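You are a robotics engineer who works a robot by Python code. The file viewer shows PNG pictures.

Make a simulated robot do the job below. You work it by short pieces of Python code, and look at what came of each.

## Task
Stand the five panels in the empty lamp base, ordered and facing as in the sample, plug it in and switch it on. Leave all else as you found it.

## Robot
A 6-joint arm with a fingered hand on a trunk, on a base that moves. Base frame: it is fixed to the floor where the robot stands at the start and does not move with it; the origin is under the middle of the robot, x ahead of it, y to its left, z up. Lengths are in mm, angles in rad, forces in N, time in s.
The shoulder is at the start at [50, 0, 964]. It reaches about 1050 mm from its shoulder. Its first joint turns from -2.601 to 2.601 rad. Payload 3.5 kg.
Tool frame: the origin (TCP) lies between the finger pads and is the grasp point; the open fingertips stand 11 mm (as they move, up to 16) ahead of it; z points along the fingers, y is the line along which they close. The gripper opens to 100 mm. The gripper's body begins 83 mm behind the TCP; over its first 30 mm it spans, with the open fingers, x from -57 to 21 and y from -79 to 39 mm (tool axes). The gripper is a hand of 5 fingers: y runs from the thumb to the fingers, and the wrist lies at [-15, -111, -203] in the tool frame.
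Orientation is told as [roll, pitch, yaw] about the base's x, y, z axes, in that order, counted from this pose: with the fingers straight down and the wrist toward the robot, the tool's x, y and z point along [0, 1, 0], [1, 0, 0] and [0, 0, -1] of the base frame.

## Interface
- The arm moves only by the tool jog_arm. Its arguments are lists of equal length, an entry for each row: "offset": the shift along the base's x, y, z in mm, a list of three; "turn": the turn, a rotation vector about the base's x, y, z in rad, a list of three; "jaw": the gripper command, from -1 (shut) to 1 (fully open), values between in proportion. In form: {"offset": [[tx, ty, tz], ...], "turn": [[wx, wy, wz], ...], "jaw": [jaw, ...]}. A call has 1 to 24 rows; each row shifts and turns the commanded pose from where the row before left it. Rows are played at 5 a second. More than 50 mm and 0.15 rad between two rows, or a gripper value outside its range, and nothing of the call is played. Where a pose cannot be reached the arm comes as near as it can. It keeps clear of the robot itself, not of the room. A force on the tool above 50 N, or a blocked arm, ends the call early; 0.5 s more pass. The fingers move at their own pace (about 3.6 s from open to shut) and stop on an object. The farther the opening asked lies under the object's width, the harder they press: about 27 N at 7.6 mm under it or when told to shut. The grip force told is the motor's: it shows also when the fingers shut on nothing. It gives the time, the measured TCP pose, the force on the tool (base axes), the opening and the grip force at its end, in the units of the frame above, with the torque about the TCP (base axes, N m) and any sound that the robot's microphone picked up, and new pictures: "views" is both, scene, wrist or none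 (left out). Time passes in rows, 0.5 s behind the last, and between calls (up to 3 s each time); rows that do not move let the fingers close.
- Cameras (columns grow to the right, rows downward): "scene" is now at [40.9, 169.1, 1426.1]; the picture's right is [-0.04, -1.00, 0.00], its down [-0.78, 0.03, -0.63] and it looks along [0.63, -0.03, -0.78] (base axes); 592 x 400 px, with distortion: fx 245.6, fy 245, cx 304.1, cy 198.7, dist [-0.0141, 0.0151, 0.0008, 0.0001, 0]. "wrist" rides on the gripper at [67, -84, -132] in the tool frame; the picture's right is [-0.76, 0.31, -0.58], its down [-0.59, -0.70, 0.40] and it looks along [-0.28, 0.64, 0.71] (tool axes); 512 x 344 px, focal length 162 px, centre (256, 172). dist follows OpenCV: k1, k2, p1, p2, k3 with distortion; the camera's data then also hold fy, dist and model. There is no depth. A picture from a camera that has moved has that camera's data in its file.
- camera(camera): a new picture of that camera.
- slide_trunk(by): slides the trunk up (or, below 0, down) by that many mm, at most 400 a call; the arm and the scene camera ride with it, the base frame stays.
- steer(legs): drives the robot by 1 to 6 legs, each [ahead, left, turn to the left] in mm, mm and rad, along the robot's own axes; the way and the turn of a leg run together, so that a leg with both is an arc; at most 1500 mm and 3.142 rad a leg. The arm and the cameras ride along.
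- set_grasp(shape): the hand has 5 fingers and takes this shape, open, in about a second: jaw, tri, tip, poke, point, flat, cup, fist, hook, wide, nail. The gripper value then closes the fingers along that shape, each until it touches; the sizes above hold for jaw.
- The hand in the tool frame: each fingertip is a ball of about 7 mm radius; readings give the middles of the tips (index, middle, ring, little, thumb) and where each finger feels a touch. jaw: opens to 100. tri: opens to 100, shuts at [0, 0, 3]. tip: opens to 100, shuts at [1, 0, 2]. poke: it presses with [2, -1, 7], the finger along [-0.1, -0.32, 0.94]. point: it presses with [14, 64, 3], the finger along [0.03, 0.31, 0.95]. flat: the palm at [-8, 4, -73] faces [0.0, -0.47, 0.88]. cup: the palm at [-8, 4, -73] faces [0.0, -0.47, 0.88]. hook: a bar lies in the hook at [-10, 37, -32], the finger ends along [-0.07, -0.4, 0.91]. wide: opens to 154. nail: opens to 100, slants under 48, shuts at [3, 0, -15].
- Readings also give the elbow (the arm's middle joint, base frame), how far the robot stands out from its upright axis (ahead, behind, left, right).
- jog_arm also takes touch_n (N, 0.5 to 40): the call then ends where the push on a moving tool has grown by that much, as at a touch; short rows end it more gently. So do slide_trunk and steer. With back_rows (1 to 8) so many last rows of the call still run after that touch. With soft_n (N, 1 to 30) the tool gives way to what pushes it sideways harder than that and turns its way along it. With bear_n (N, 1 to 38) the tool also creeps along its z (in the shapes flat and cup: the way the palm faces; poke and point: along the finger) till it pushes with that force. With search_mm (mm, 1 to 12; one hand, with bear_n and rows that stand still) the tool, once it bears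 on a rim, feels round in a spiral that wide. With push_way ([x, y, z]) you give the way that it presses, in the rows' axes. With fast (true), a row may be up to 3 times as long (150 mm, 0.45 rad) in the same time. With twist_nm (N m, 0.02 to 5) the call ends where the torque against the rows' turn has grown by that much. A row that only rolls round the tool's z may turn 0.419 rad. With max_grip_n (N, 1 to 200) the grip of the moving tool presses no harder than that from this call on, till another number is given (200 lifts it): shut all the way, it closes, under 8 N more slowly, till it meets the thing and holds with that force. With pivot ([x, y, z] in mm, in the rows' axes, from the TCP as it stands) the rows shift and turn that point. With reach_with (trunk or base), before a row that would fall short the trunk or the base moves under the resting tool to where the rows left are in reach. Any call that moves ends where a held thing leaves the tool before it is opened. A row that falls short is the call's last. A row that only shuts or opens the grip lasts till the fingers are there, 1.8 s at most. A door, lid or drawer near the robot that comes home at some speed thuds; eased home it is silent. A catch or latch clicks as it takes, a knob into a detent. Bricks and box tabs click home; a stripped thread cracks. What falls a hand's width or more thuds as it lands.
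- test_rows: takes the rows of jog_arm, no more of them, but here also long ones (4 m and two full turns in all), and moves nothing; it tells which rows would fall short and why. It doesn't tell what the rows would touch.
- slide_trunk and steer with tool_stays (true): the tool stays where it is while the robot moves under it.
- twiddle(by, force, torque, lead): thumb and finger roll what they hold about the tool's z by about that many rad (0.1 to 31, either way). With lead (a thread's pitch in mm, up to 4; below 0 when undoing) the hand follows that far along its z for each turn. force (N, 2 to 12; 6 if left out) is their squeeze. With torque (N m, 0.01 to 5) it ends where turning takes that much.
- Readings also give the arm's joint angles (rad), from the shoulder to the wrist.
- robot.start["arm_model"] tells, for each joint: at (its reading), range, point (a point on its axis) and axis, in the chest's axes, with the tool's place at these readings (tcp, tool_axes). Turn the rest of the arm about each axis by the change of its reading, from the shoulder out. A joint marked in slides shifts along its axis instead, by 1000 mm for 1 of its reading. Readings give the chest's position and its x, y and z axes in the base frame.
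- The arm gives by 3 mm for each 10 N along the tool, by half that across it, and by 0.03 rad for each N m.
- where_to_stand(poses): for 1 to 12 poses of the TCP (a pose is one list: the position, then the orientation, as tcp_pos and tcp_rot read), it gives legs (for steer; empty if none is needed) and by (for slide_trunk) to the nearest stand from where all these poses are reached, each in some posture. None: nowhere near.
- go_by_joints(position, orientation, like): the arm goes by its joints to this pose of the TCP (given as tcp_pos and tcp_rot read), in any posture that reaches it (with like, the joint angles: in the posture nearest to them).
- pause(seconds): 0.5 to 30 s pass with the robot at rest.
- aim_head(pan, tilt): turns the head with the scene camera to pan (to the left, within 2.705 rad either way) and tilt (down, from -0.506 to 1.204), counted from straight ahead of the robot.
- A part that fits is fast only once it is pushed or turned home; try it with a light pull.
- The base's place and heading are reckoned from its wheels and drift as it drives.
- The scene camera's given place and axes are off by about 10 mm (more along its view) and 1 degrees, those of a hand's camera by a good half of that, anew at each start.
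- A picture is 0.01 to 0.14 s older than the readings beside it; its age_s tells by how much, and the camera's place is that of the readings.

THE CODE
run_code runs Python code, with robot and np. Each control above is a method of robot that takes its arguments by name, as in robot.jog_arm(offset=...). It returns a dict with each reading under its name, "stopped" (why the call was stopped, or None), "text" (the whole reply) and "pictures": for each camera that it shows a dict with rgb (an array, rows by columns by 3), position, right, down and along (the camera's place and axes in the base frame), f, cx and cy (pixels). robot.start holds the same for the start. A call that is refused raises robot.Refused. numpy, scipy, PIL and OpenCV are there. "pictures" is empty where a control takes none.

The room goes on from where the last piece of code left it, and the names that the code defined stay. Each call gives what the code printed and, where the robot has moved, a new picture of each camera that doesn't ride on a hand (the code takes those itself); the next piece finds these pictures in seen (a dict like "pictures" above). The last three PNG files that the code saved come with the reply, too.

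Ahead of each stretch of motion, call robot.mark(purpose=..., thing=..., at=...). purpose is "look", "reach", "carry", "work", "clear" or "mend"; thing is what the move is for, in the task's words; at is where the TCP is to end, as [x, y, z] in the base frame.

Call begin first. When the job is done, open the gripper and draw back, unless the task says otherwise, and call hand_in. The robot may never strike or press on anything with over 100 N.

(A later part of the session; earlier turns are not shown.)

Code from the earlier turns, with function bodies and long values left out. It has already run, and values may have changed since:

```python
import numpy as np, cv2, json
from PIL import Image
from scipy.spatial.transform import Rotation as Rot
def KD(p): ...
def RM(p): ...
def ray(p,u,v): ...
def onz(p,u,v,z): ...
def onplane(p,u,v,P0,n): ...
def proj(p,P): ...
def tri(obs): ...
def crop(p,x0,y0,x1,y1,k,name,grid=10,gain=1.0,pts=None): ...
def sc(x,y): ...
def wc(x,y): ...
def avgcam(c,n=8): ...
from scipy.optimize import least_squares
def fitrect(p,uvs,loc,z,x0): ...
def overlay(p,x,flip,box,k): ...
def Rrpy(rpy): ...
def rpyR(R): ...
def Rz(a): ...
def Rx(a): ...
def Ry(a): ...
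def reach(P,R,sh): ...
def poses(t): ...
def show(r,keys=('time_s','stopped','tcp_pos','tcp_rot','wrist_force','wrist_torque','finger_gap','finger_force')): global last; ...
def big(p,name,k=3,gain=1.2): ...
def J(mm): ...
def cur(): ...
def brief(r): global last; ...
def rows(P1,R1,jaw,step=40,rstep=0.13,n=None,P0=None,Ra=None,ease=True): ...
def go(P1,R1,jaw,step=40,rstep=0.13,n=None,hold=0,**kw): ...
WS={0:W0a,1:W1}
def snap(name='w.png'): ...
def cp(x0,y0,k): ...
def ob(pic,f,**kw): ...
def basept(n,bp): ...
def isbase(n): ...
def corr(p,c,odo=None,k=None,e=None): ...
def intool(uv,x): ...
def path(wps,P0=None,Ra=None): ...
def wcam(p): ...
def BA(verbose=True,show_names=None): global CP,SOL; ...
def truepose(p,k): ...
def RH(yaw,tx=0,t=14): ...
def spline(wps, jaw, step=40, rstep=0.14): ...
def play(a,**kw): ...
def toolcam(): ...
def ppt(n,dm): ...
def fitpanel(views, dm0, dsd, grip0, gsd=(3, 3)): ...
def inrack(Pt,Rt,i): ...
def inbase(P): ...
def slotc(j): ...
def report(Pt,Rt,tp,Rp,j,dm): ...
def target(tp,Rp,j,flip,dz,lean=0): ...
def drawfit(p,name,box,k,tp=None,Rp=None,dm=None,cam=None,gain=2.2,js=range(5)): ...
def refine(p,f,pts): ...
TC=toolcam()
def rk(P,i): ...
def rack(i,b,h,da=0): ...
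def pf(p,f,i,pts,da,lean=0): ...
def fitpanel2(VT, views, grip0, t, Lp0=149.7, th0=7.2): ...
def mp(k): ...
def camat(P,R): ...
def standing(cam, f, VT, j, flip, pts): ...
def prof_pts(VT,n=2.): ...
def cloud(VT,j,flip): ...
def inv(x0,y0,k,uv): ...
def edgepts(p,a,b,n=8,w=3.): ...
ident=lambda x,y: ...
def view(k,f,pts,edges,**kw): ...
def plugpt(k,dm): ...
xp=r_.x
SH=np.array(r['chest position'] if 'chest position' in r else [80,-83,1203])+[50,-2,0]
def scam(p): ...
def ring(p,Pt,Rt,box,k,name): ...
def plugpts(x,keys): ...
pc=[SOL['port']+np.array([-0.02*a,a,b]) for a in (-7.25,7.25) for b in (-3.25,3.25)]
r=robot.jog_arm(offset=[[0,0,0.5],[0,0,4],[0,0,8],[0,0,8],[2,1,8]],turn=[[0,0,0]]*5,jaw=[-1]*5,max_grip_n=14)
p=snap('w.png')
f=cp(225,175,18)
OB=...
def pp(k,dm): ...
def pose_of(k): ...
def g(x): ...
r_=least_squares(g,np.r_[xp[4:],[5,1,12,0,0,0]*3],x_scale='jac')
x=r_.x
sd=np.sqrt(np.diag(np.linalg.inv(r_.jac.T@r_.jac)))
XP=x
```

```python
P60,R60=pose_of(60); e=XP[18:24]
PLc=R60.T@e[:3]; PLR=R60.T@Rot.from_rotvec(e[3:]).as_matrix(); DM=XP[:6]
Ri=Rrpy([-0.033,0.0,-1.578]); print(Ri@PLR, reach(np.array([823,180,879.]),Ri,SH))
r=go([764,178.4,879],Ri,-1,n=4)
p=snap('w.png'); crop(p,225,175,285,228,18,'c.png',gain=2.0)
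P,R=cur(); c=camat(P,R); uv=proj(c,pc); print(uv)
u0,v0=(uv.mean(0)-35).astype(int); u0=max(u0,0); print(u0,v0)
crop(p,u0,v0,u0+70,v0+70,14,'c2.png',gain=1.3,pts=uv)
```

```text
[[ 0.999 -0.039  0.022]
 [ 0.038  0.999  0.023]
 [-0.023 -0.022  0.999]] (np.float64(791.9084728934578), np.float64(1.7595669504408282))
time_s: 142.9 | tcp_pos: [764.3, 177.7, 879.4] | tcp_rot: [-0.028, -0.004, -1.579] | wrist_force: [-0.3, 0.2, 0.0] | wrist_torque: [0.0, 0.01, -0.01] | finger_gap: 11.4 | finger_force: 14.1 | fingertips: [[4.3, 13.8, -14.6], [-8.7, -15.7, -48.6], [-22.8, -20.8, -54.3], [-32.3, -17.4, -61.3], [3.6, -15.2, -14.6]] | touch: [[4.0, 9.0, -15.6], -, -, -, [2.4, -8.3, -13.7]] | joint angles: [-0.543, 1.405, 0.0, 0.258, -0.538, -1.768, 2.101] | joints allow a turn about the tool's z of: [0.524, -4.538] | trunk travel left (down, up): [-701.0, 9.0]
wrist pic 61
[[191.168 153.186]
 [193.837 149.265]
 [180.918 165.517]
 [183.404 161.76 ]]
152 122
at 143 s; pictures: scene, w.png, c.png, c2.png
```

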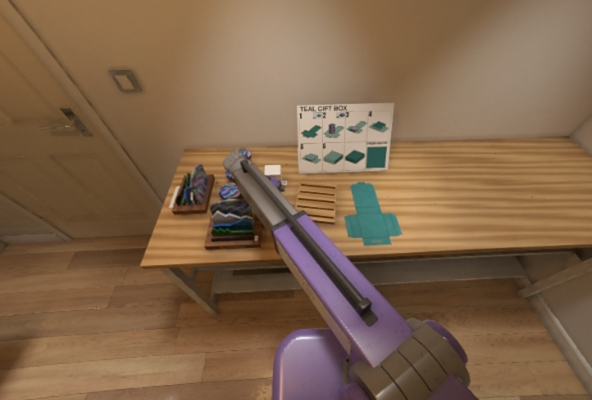

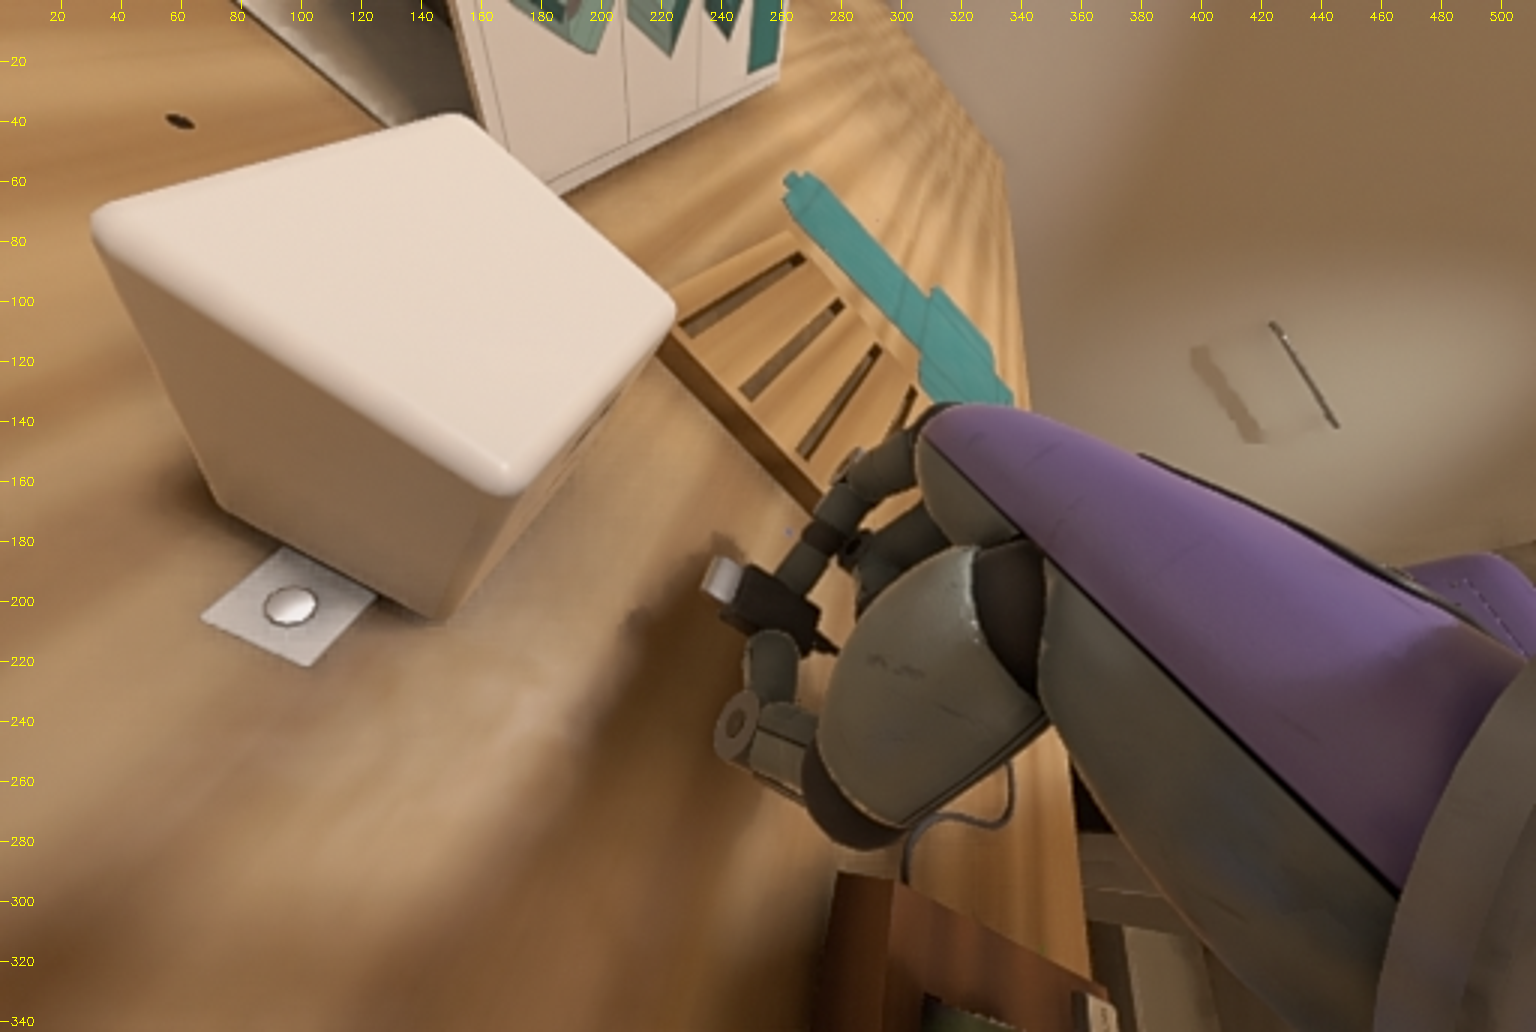

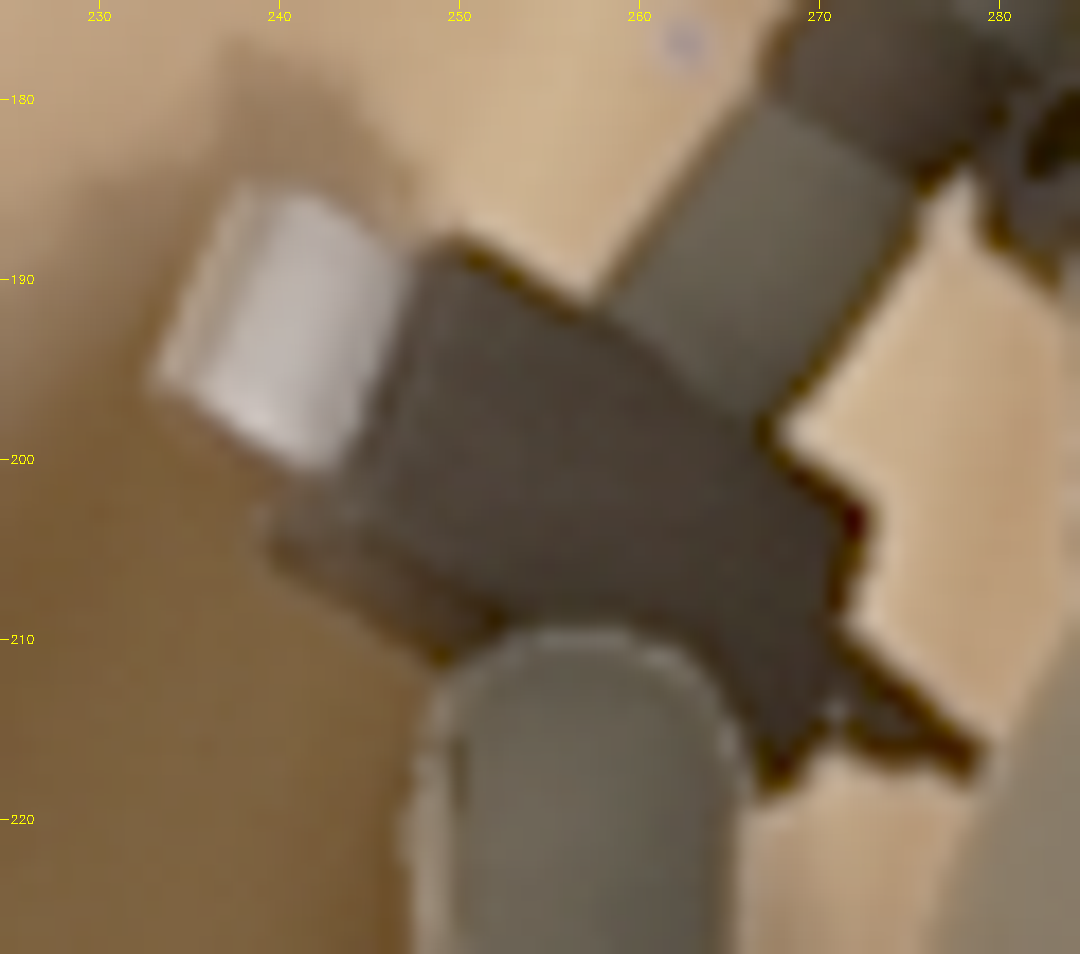

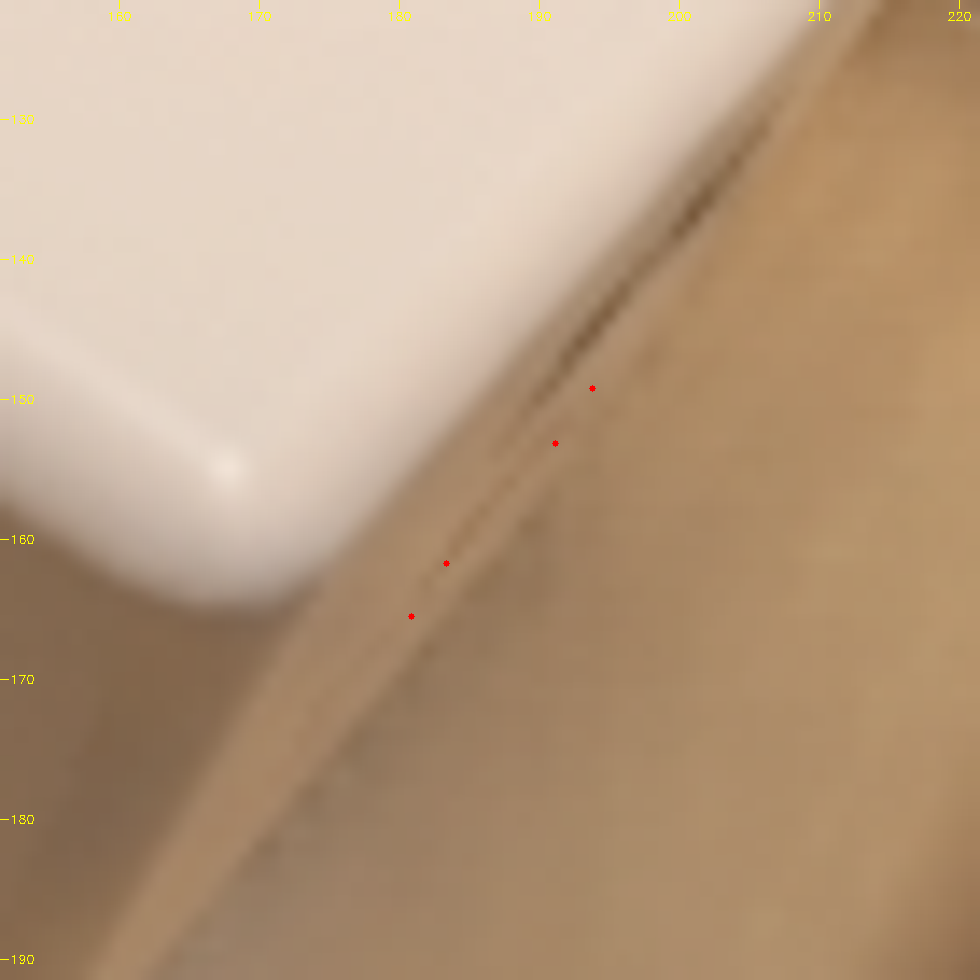

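```python
ims=[]
ORG={}
for k in (56,57,58,60):
    P,R=pose_of(k); c=camat(P,R); uv=proj(c,pc); u0,v0=(uv.mean(0)-[25,18]).astype(int); ORG[k]=(u0,v0)
    crop(WS[k],u0,v0,u0+50,v0+36,14,'t.png',gain=1.3,pts=uv); ims.append(np.array(Image.open('t.png')))
Image.fromarray(np.vstack([np.hstack(ims[:2]),np.hstack(ims[2:])])).save('c.png'); print(ORG)
P,R=pose_of(61); c=camat(P,R)
crop(WS[61],20,25,240,235,5,'c2.png',grid=20,pts=proj(c,[SOL[n] for n in ('screwL','tabLa','sockTFL','sockTFR','sockTBL','sockTBR')]))
```

```text
{56: (np.int64(83), np.int64(142)), 57: (np.int64(71), np.int64(84)), 58: (np.int64(69), np.int64(61)), 60: (np.int64(81), np.int64(102))}
at 143 s; pictures: t.png, c.png, c2.png
```

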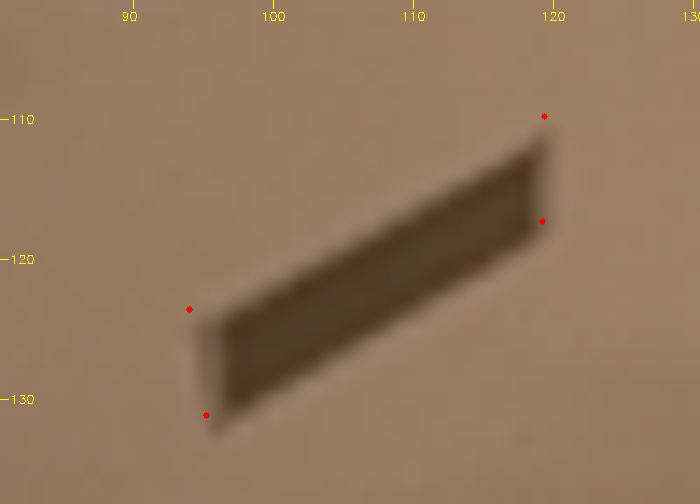

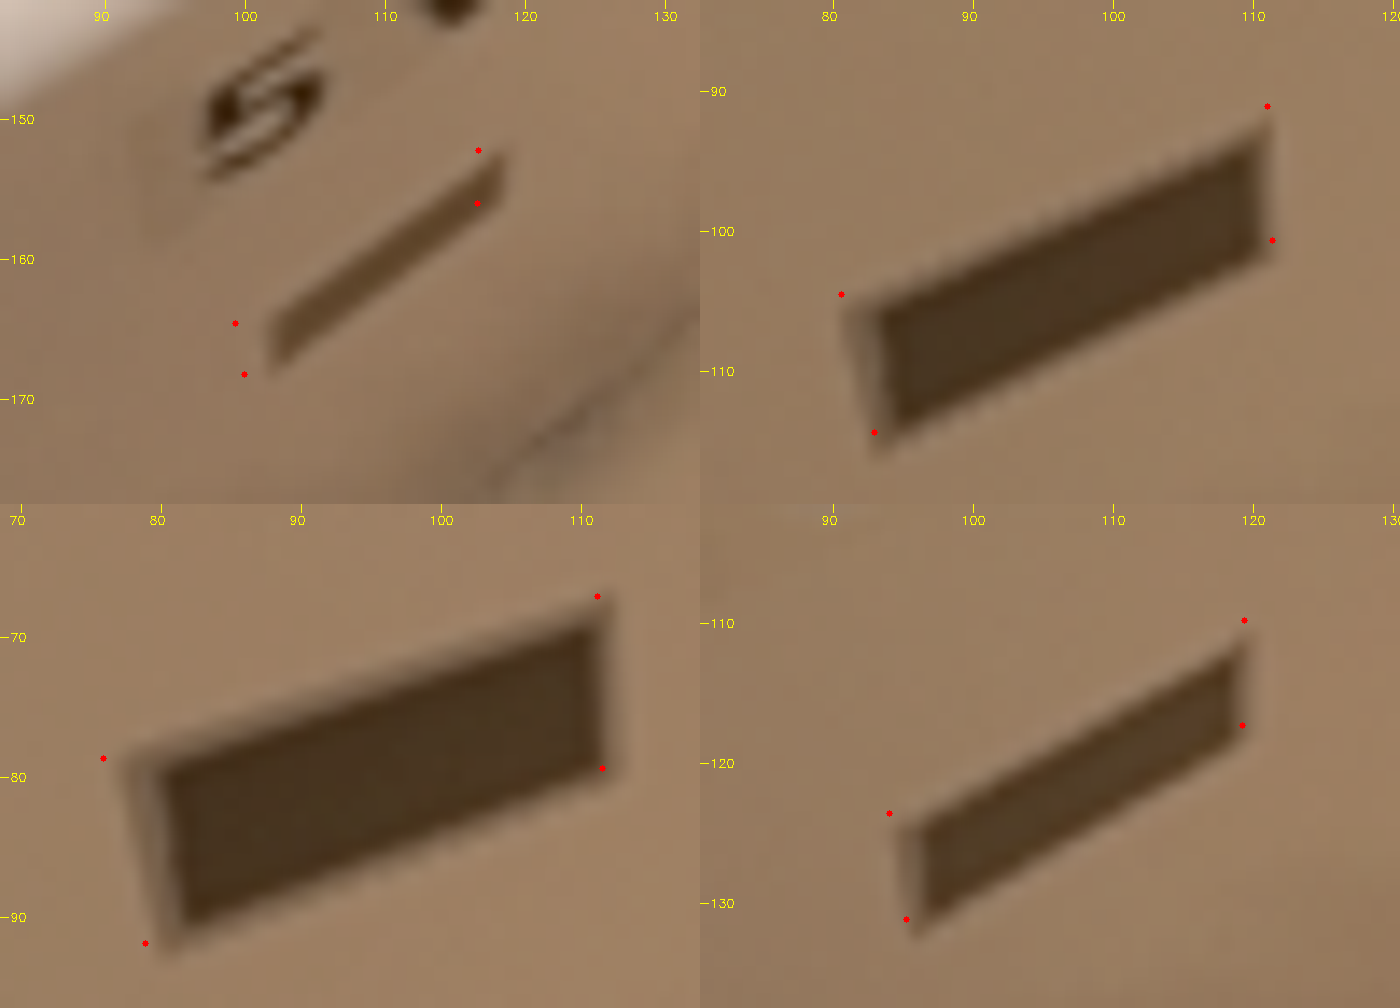

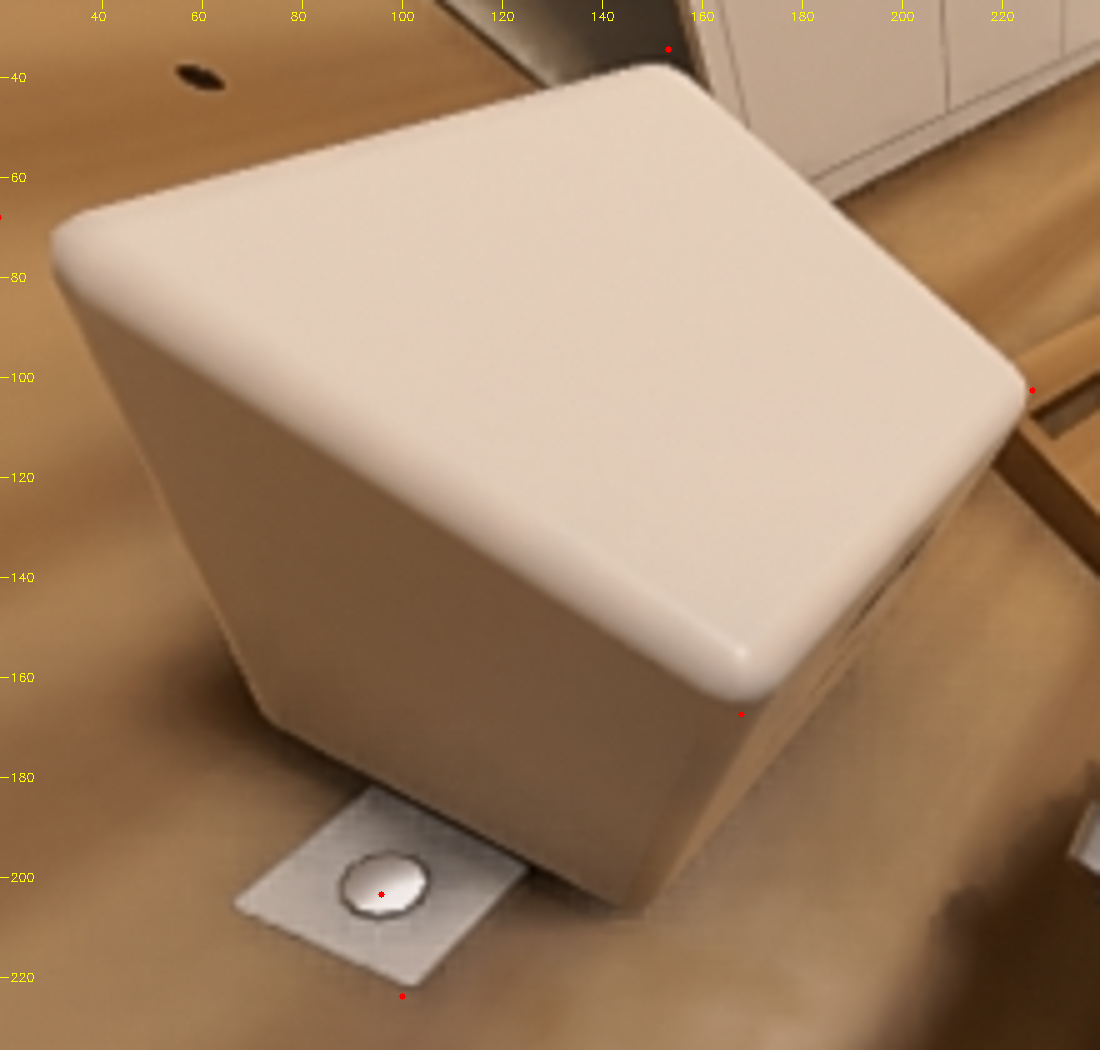

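```python
# order of pc: (-y,low),(-y,high),(+y,low),(+y,high)
PO={56:[(503,203),(505,147),(270,378),(262,325)],57:[(1275-700,258),(1272-700,120),(878-700,455),(845-700,310)],
    58:[(620,780-504),(612,600-504),(165,958-504),(122,758-504)],60:[(548,235),(550,130),(212,438),(196,322)]}
def g(x):
    out=[]
    C=np.array([x[:3]+np.array([-x[5]*a*x[3],a*x[3],b*x[4]]) for a in (-1,1) for b in (-1,1)])
    for i,k in enumerate(PO):
        P,R=pose_of(k); e=x[6+6*i:12+6*i]; c=camat(P+e[:3],Rot.from_rotvec(e[3:]).as_matrix()@R); f=cp(*ORG[k],14)
        out+= [(proj(c,C)-np.array([f(*q) for q in PO[k]])).ravel()/.35,e[:3]/.5,e[3:]/.002]
    out.append([(x[0]-841.2)/.8])
    return np.concatenate(out)
r_=least_squares(g,np.r_[SOL['port'],7.25,3.25,.02,np.zeros(24)],x_scale='jac'); sd=np.sqrt(np.diag(np.linalg.inv(r_.jac.T@r_.jac)))
print(r_.x[:6],sd[:6]); print(r_.x[6:].reshape(-1,6))
f5=cp(20,25,5); f18=cp(225,175,18)
Pt,Rt=refine(WS[61],ident,dict(screwL=f5(384,885),tabLa=f5(412,987),vio=f18(683,45),cardBL=wc(0,0)) if 0 else dict(screwL=f5(384,885),tabLa=f5(412,987),vio=f18(683,45),b_BR=wc(897,880)))
print(Pt,rpyR(Rt))
Pt2,Rt2=refine(WS[56],wc,dict(screwL=(38,609),tabLa=(52,674),vio=(668,546),pink=(741,588),cardBL=(380,233),port=(331.5,481.5),b_BR=(702,906)))
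```

```text
[841.127 179.589 891.229   7.365   3.488   0.022] [0.604 0.651 1.165 0.105 0.079 0.006]
[[ 0.426  0.441 -0.06   0.    -0.     0.001]
 [-0.154 -0.281  0.103  0.    -0.    -0.   ]
 [-0.219  0.1   -0.179 -0.    -0.     0.   ]
 [-0.025 -0.26   0.135  0.    -0.    -0.001]]
refine [ 0.093  0.923 -1.092 -0.001 -0.     0.002] rms px 0.37
[764.393 178.623 878.308] [-0.028 -0.005 -1.577]
refine [ 0.508  0.743  0.079  0.002 -0.004  0.003] rms px 0.58
at 143 s; pictures: none, as the robot has not moved
```

```python
dv=np.array([44.5,1.1,0.4]); w=np.array([.2,.35,.3,.15])
r=robot.jog_arm(offset=[(dv*a).tolist() for a in w],turn=[[0,0,0]]*4,jaw=[-1]*4); brief(r)
p=snap('w.png'); P,R=cur(); c=camat(P,R)
crop(p,200,160,290,235,12,'c.png',gain=1.6,pts=proj(c,pc))
```

```text
time_s: 144.1 | tcp_pos: [809.3, 179.7, 879.1] | tcp_rot: [-0.03, -0.004, -1.579] | wrist_force: [0.5, -0.8, -1.1] | wrist_torque: [-0.01, -0.01, -0.01] | finger_gap: 10.7 | finger_force: 14.2 | fingertips: [[3.1, 12.7, -14.6], [-8.7, -15.7, -48.6], [-23.3, -18.2, -54.7], [-32.3, -17.4, -61.3], [4.0, -14.9, -15.3]] | touch: [[3.1, 9.1, -13.7], -, -, -, [3.2, -9.4, -11.9]] | joint angles: [-0.513, 1.412, 0.0, 0.298, -0.548, -1.761, 2.072] | joints allow a turn about the tool's z of: [0.349, -4.014] | trunk travel left (down, up): [-701.0, 9.0]
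wrist pic 62
at 144 s; pictures: scene, w.png, c.png
```

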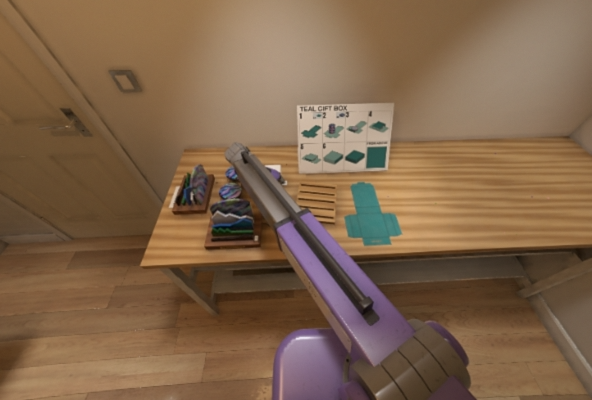

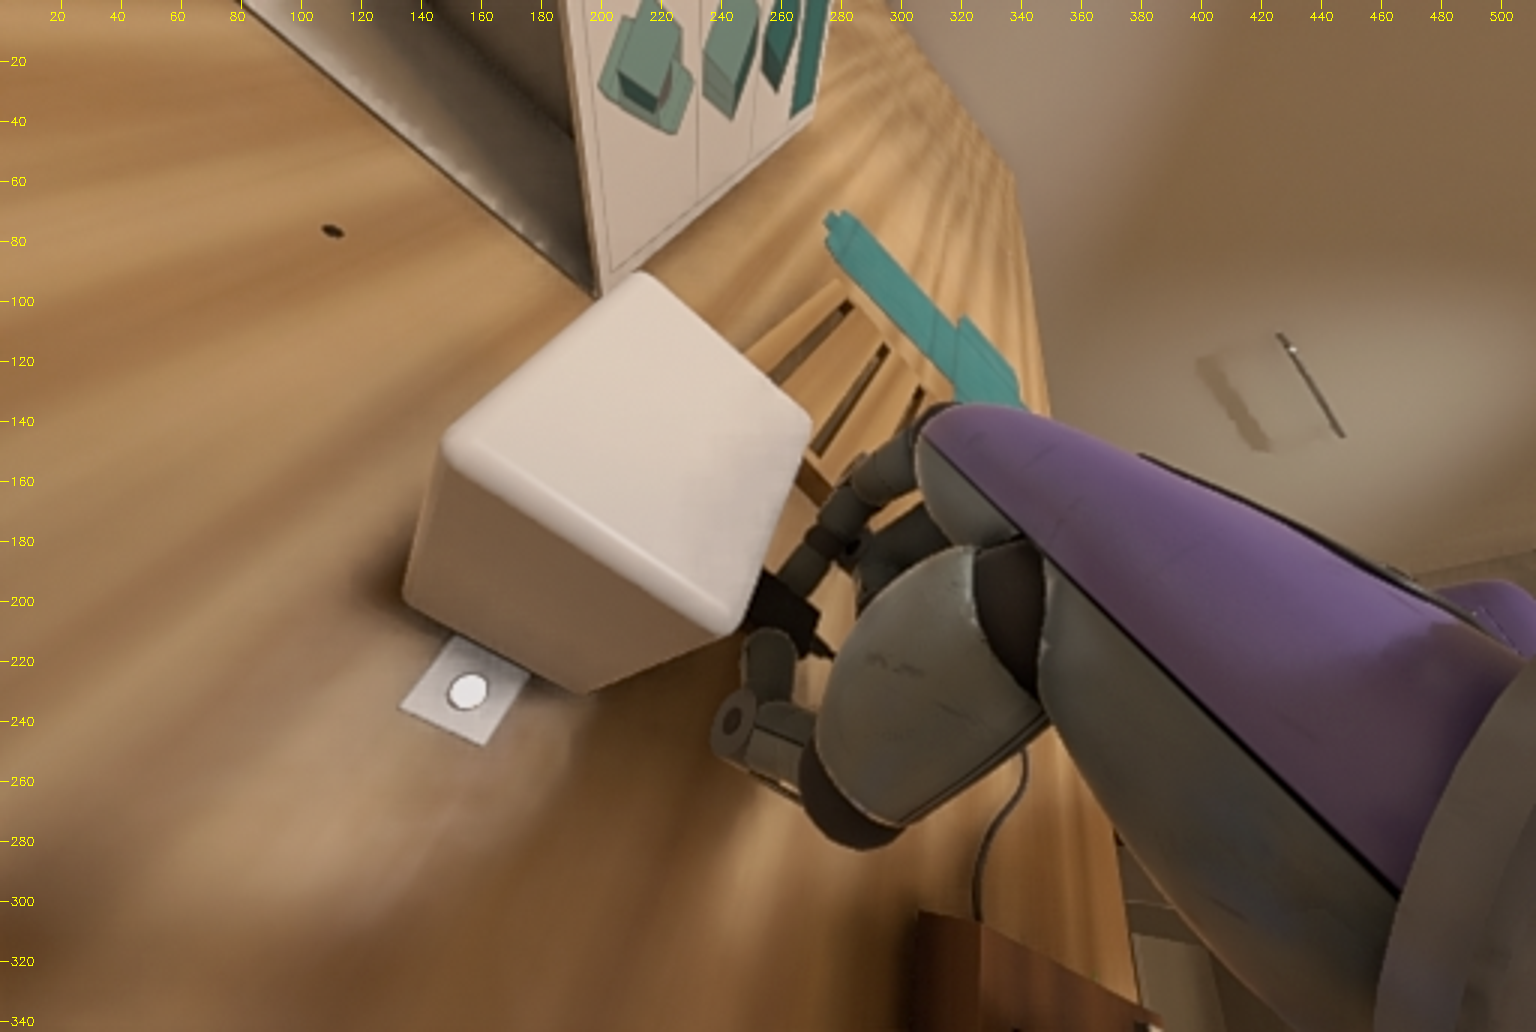

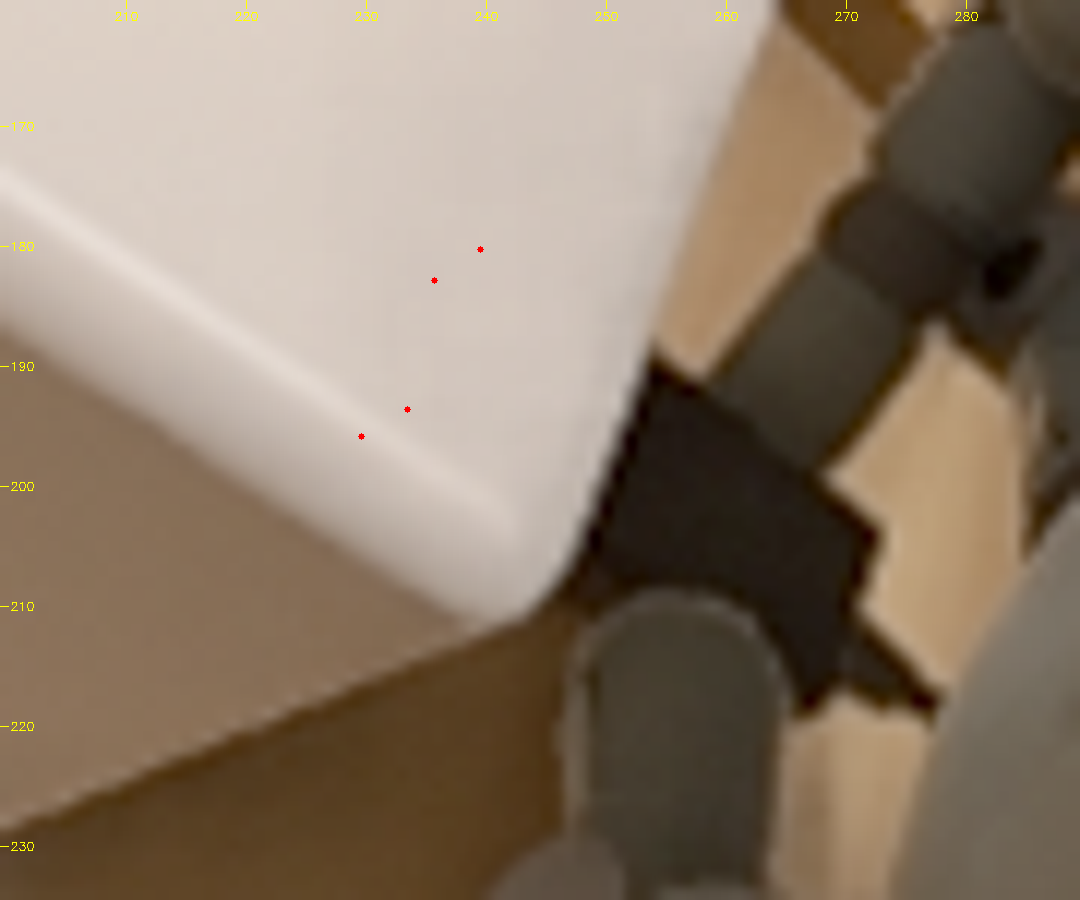

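```python
ks=['FRt','BRt','BLt','FLt','TLt','TRt']
uv=proj(TC,[PLc+PLR@pp(k,DM) for k in ks])
for k,n in ((61,'a.png'),(62,'b.png')):
    crop(WS[k],225,175,285,228,18,n,gain=2.0,pts=uv)
s=avgcam('scene',4); crop(s,245,150,305,210,16,'s.png')
```

```text
at 146 s; pictures: a.png, b.png, s.png
```

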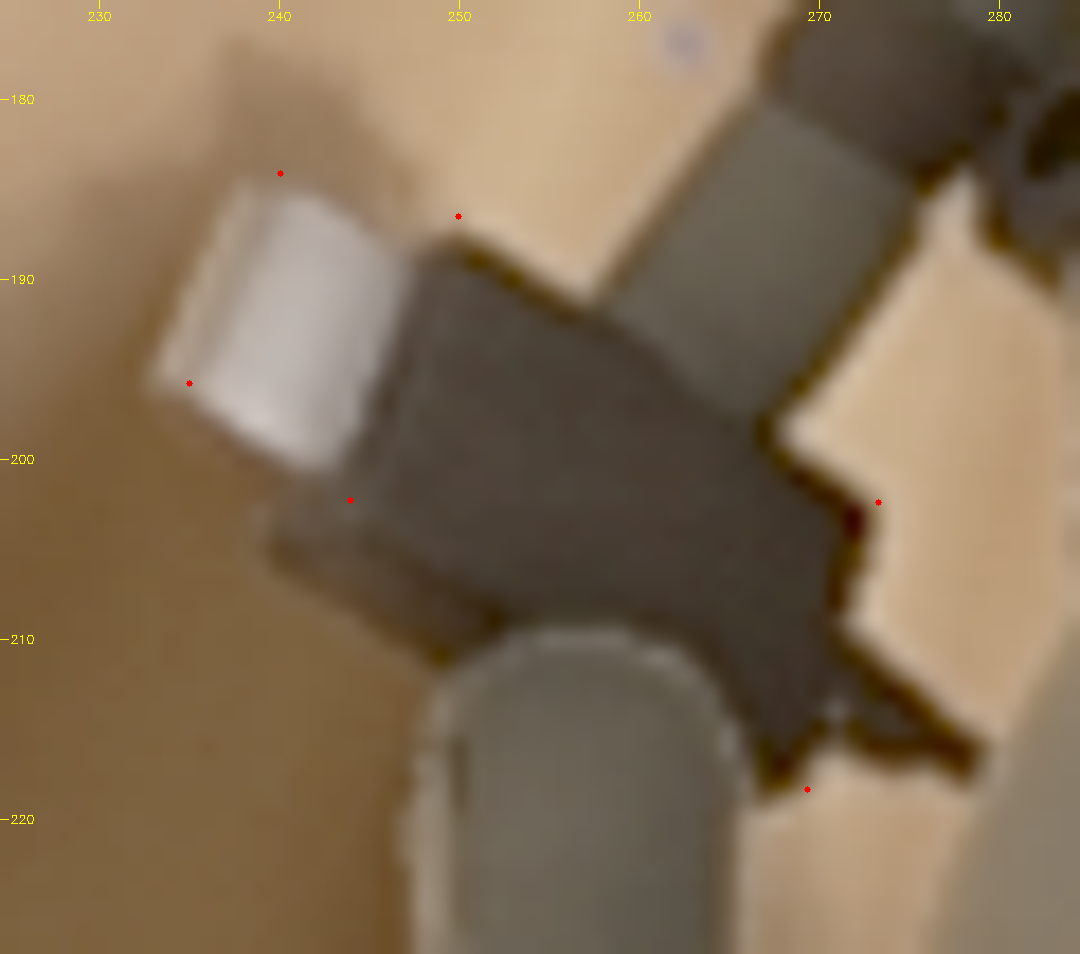

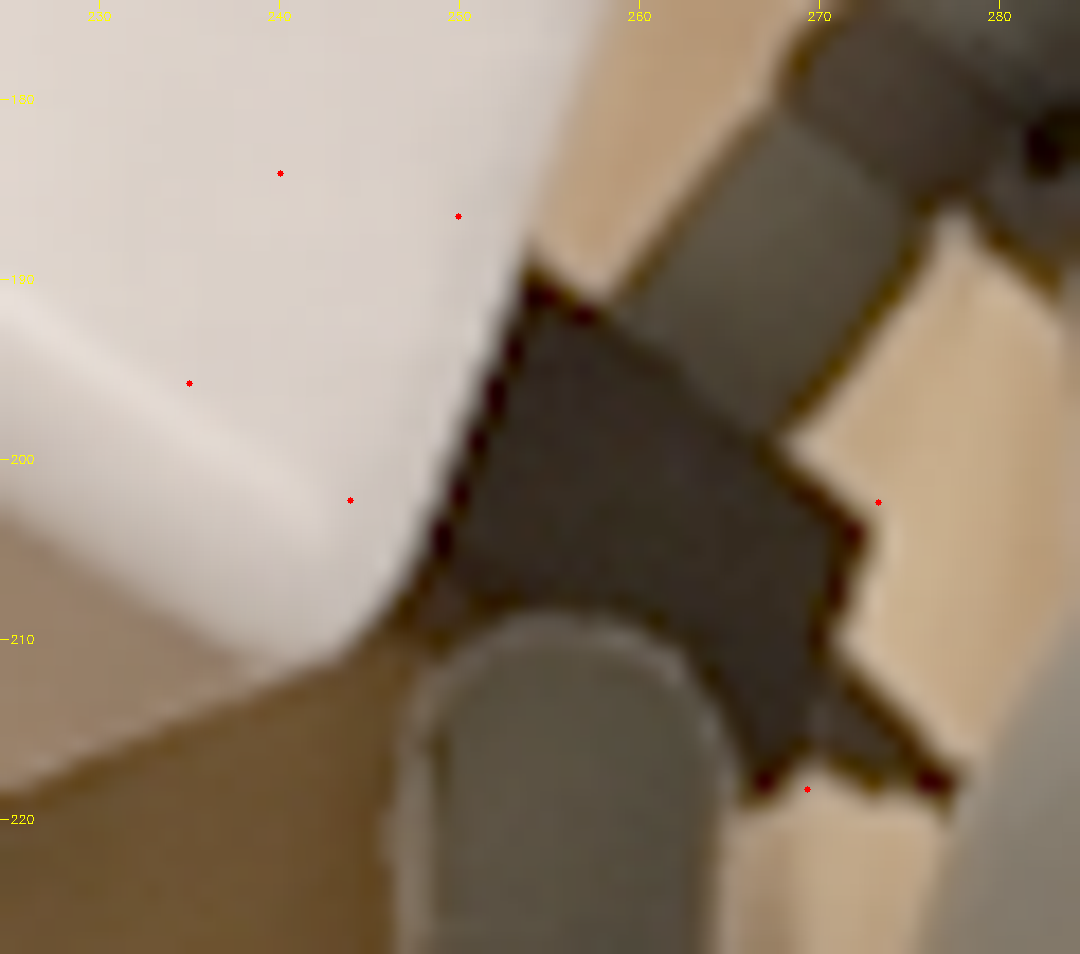

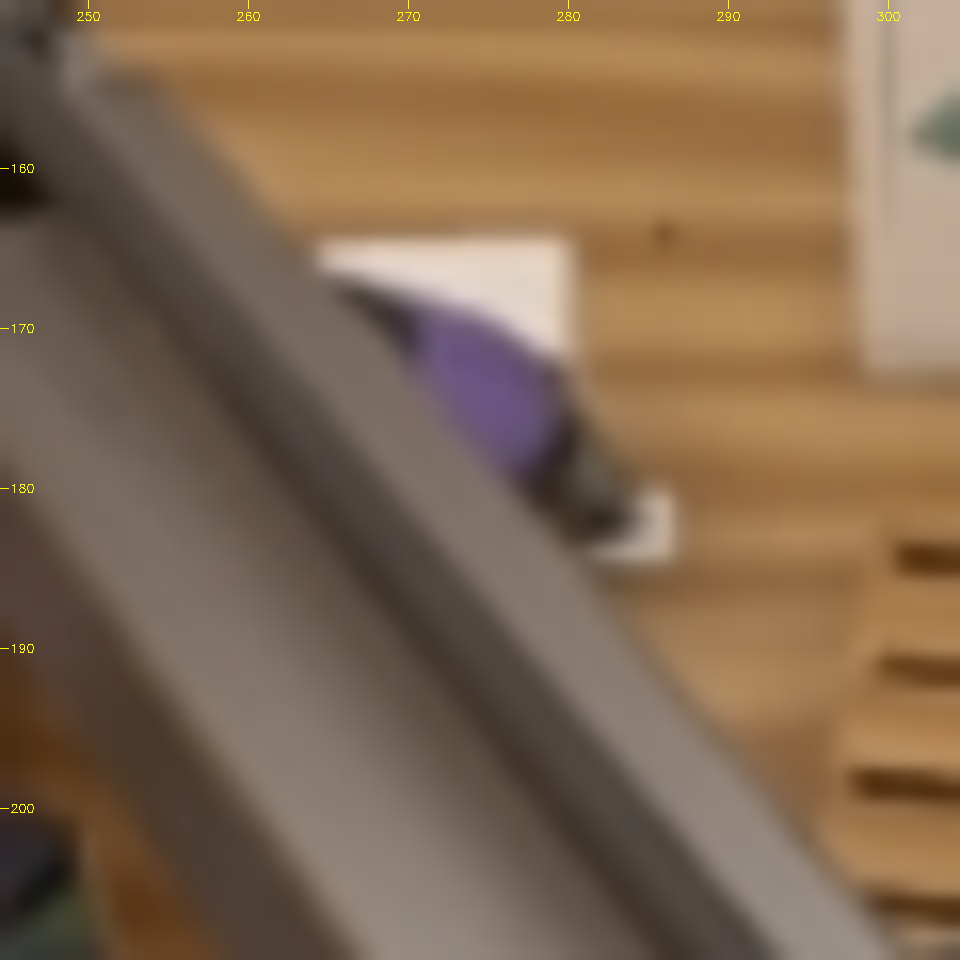

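```python
Pt,Rt=refine(WS[62],wc,dict(screwL=(468,691),tabLa=(484,746),cardBL=(601,298),b_BR=(983,922))); print(Pt,rpyR(Rt))
robot.mark(purpose='work',thing='plug',at=[822,180,879])
off=[[1,0,0.1]]+[[1.5,0.03,0]]*7
r=robot.jog_arm(offset=off,turn=[[0,0,0.028]]+[[0,0,0]]*7,jaw=[-1]*8,touch_n=3.5); brief(r)
p=snap(None); crop(p,225,175,285,228,18,'b.png',gain=2.0,pts=uv)
```

```text
refine [-0.137  0.238 -0.968 -0.003 -0.006  0.003] rms px 0.4
[809.163 179.938 878.132] [-0.024 -0.007 -1.576]
time_s: 147.6 | tcp_pos: [813.5, 178.5, 879.4] | tcp_rot: [-0.028, -0.003, -1.553] | wrist_force: [-1.7, -0.2, -0.4] | wrist_torque: [0.02, -0.07, 0.02] | finger_gap: 10.5 | finger_force: 14.1 | fingertips: [[3.1, 12.7, -14.6], [-8.7, -15.7, -48.6], [-23.3, -18.2, -54.7], [-32.3, -17.4, -61.3], [2.7, -13.8, -15.2]] | touch: [[2.7, 8.8, -13.9], -, -, -, [0.9, -7.7, -10.6]] | joint angles: [-0.511, 1.412, 0.0, 0.298, -0.559, -1.745, 2.047] | joints allow a turn about the tool's z of: [0.349, -3.84] | trunk travel left (down, up): [-701.0, 9.0] | stopped in row 6: the force on the tool changed by as much as was asked; the commanded pose now lies on the row's line, as far along as the tool got
wrist pic 63
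at 148 s; pictures: scene, b.png
```

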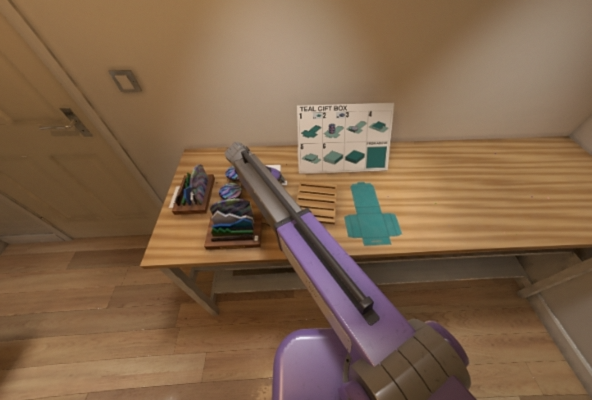

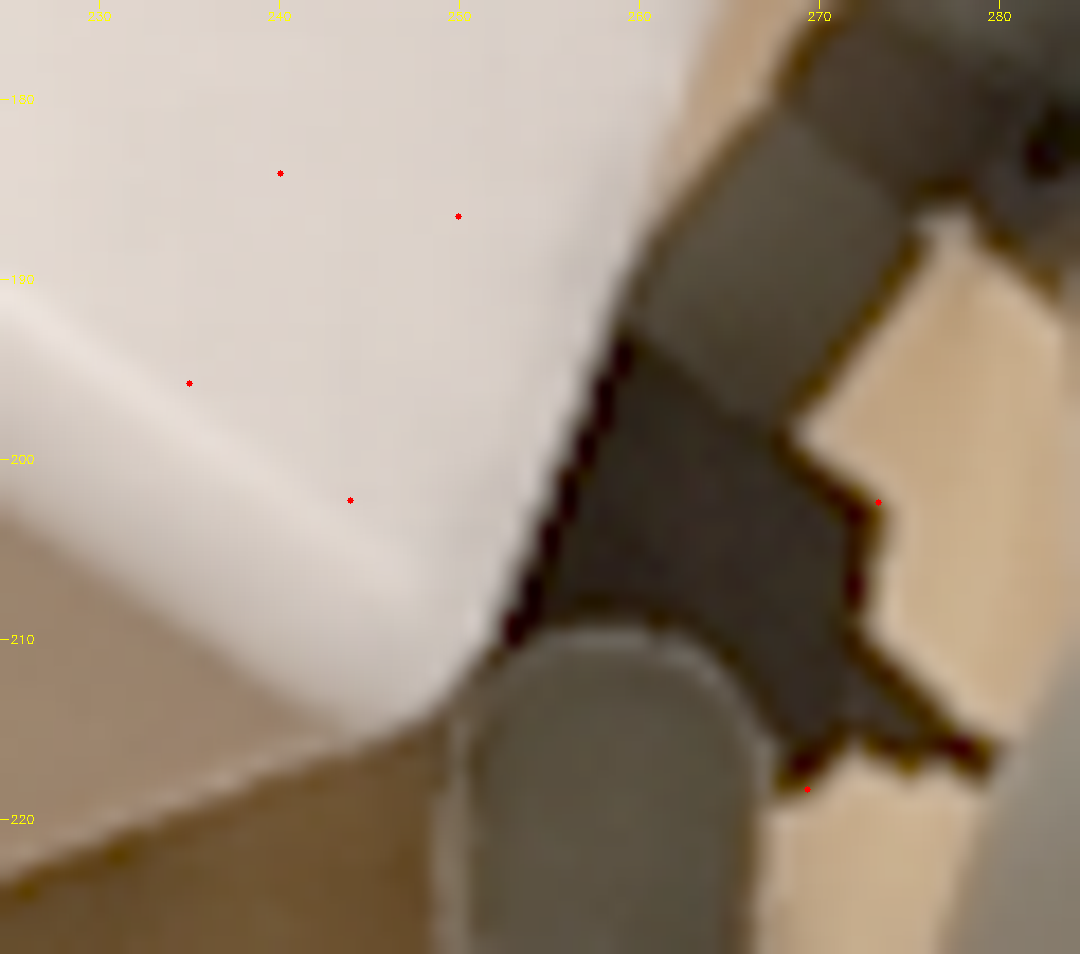

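```python
r=robot.jog_arm(offset=[[0,0,0]]*4,turn=[[0,0,0]]*4,jaw=[-1]*4,bear_n=7,search_mm=3,push_way=[1,0.02,0],max_grip_n=22); brief(r)
p=snap('w.png'); crop(p,235,175,295,228,18,'b.png',gain=2.0,pts=uv)
```

```text
time_s: 164.4 | tcp_pos: [815.9, 177.0, 883.7] | tcp_rot: [-0.016, 0.001, -1.548] | wrist_force: [-7.1, 1.5, -0.1] | mean force: [-3.47, 0.7, -0.25] | wrist_torque: [-0.01, -0.06, 0.02] | finger_gap: 10.1 | finger_force: 21.5 | fingertips: [[3.1, 12.7, -14.6], [-7.9, -16.2, -50.2], [-23.3, -18.2, -54.7], [-32.3, -17.4, -61.3], [1.0, -14.0, -15.2]] | touch: [[3.5, 9.6, -14.1], -, -, -, [2.3, -7.9, -10.7]] | joint angles: [-0.508, 1.417, 0.0, 0.298, -0.56, -1.737, 2.046] | joints allow a turn about the tool's z of: [0.349, -3.84] | the tool went since the first touch: [2.0, -1.2, 3.6] | trunk travel left (down, up): [-701.0, 9.0]
wrist pic 64
at 164 s; pictures: scene, w.png, b.png
```

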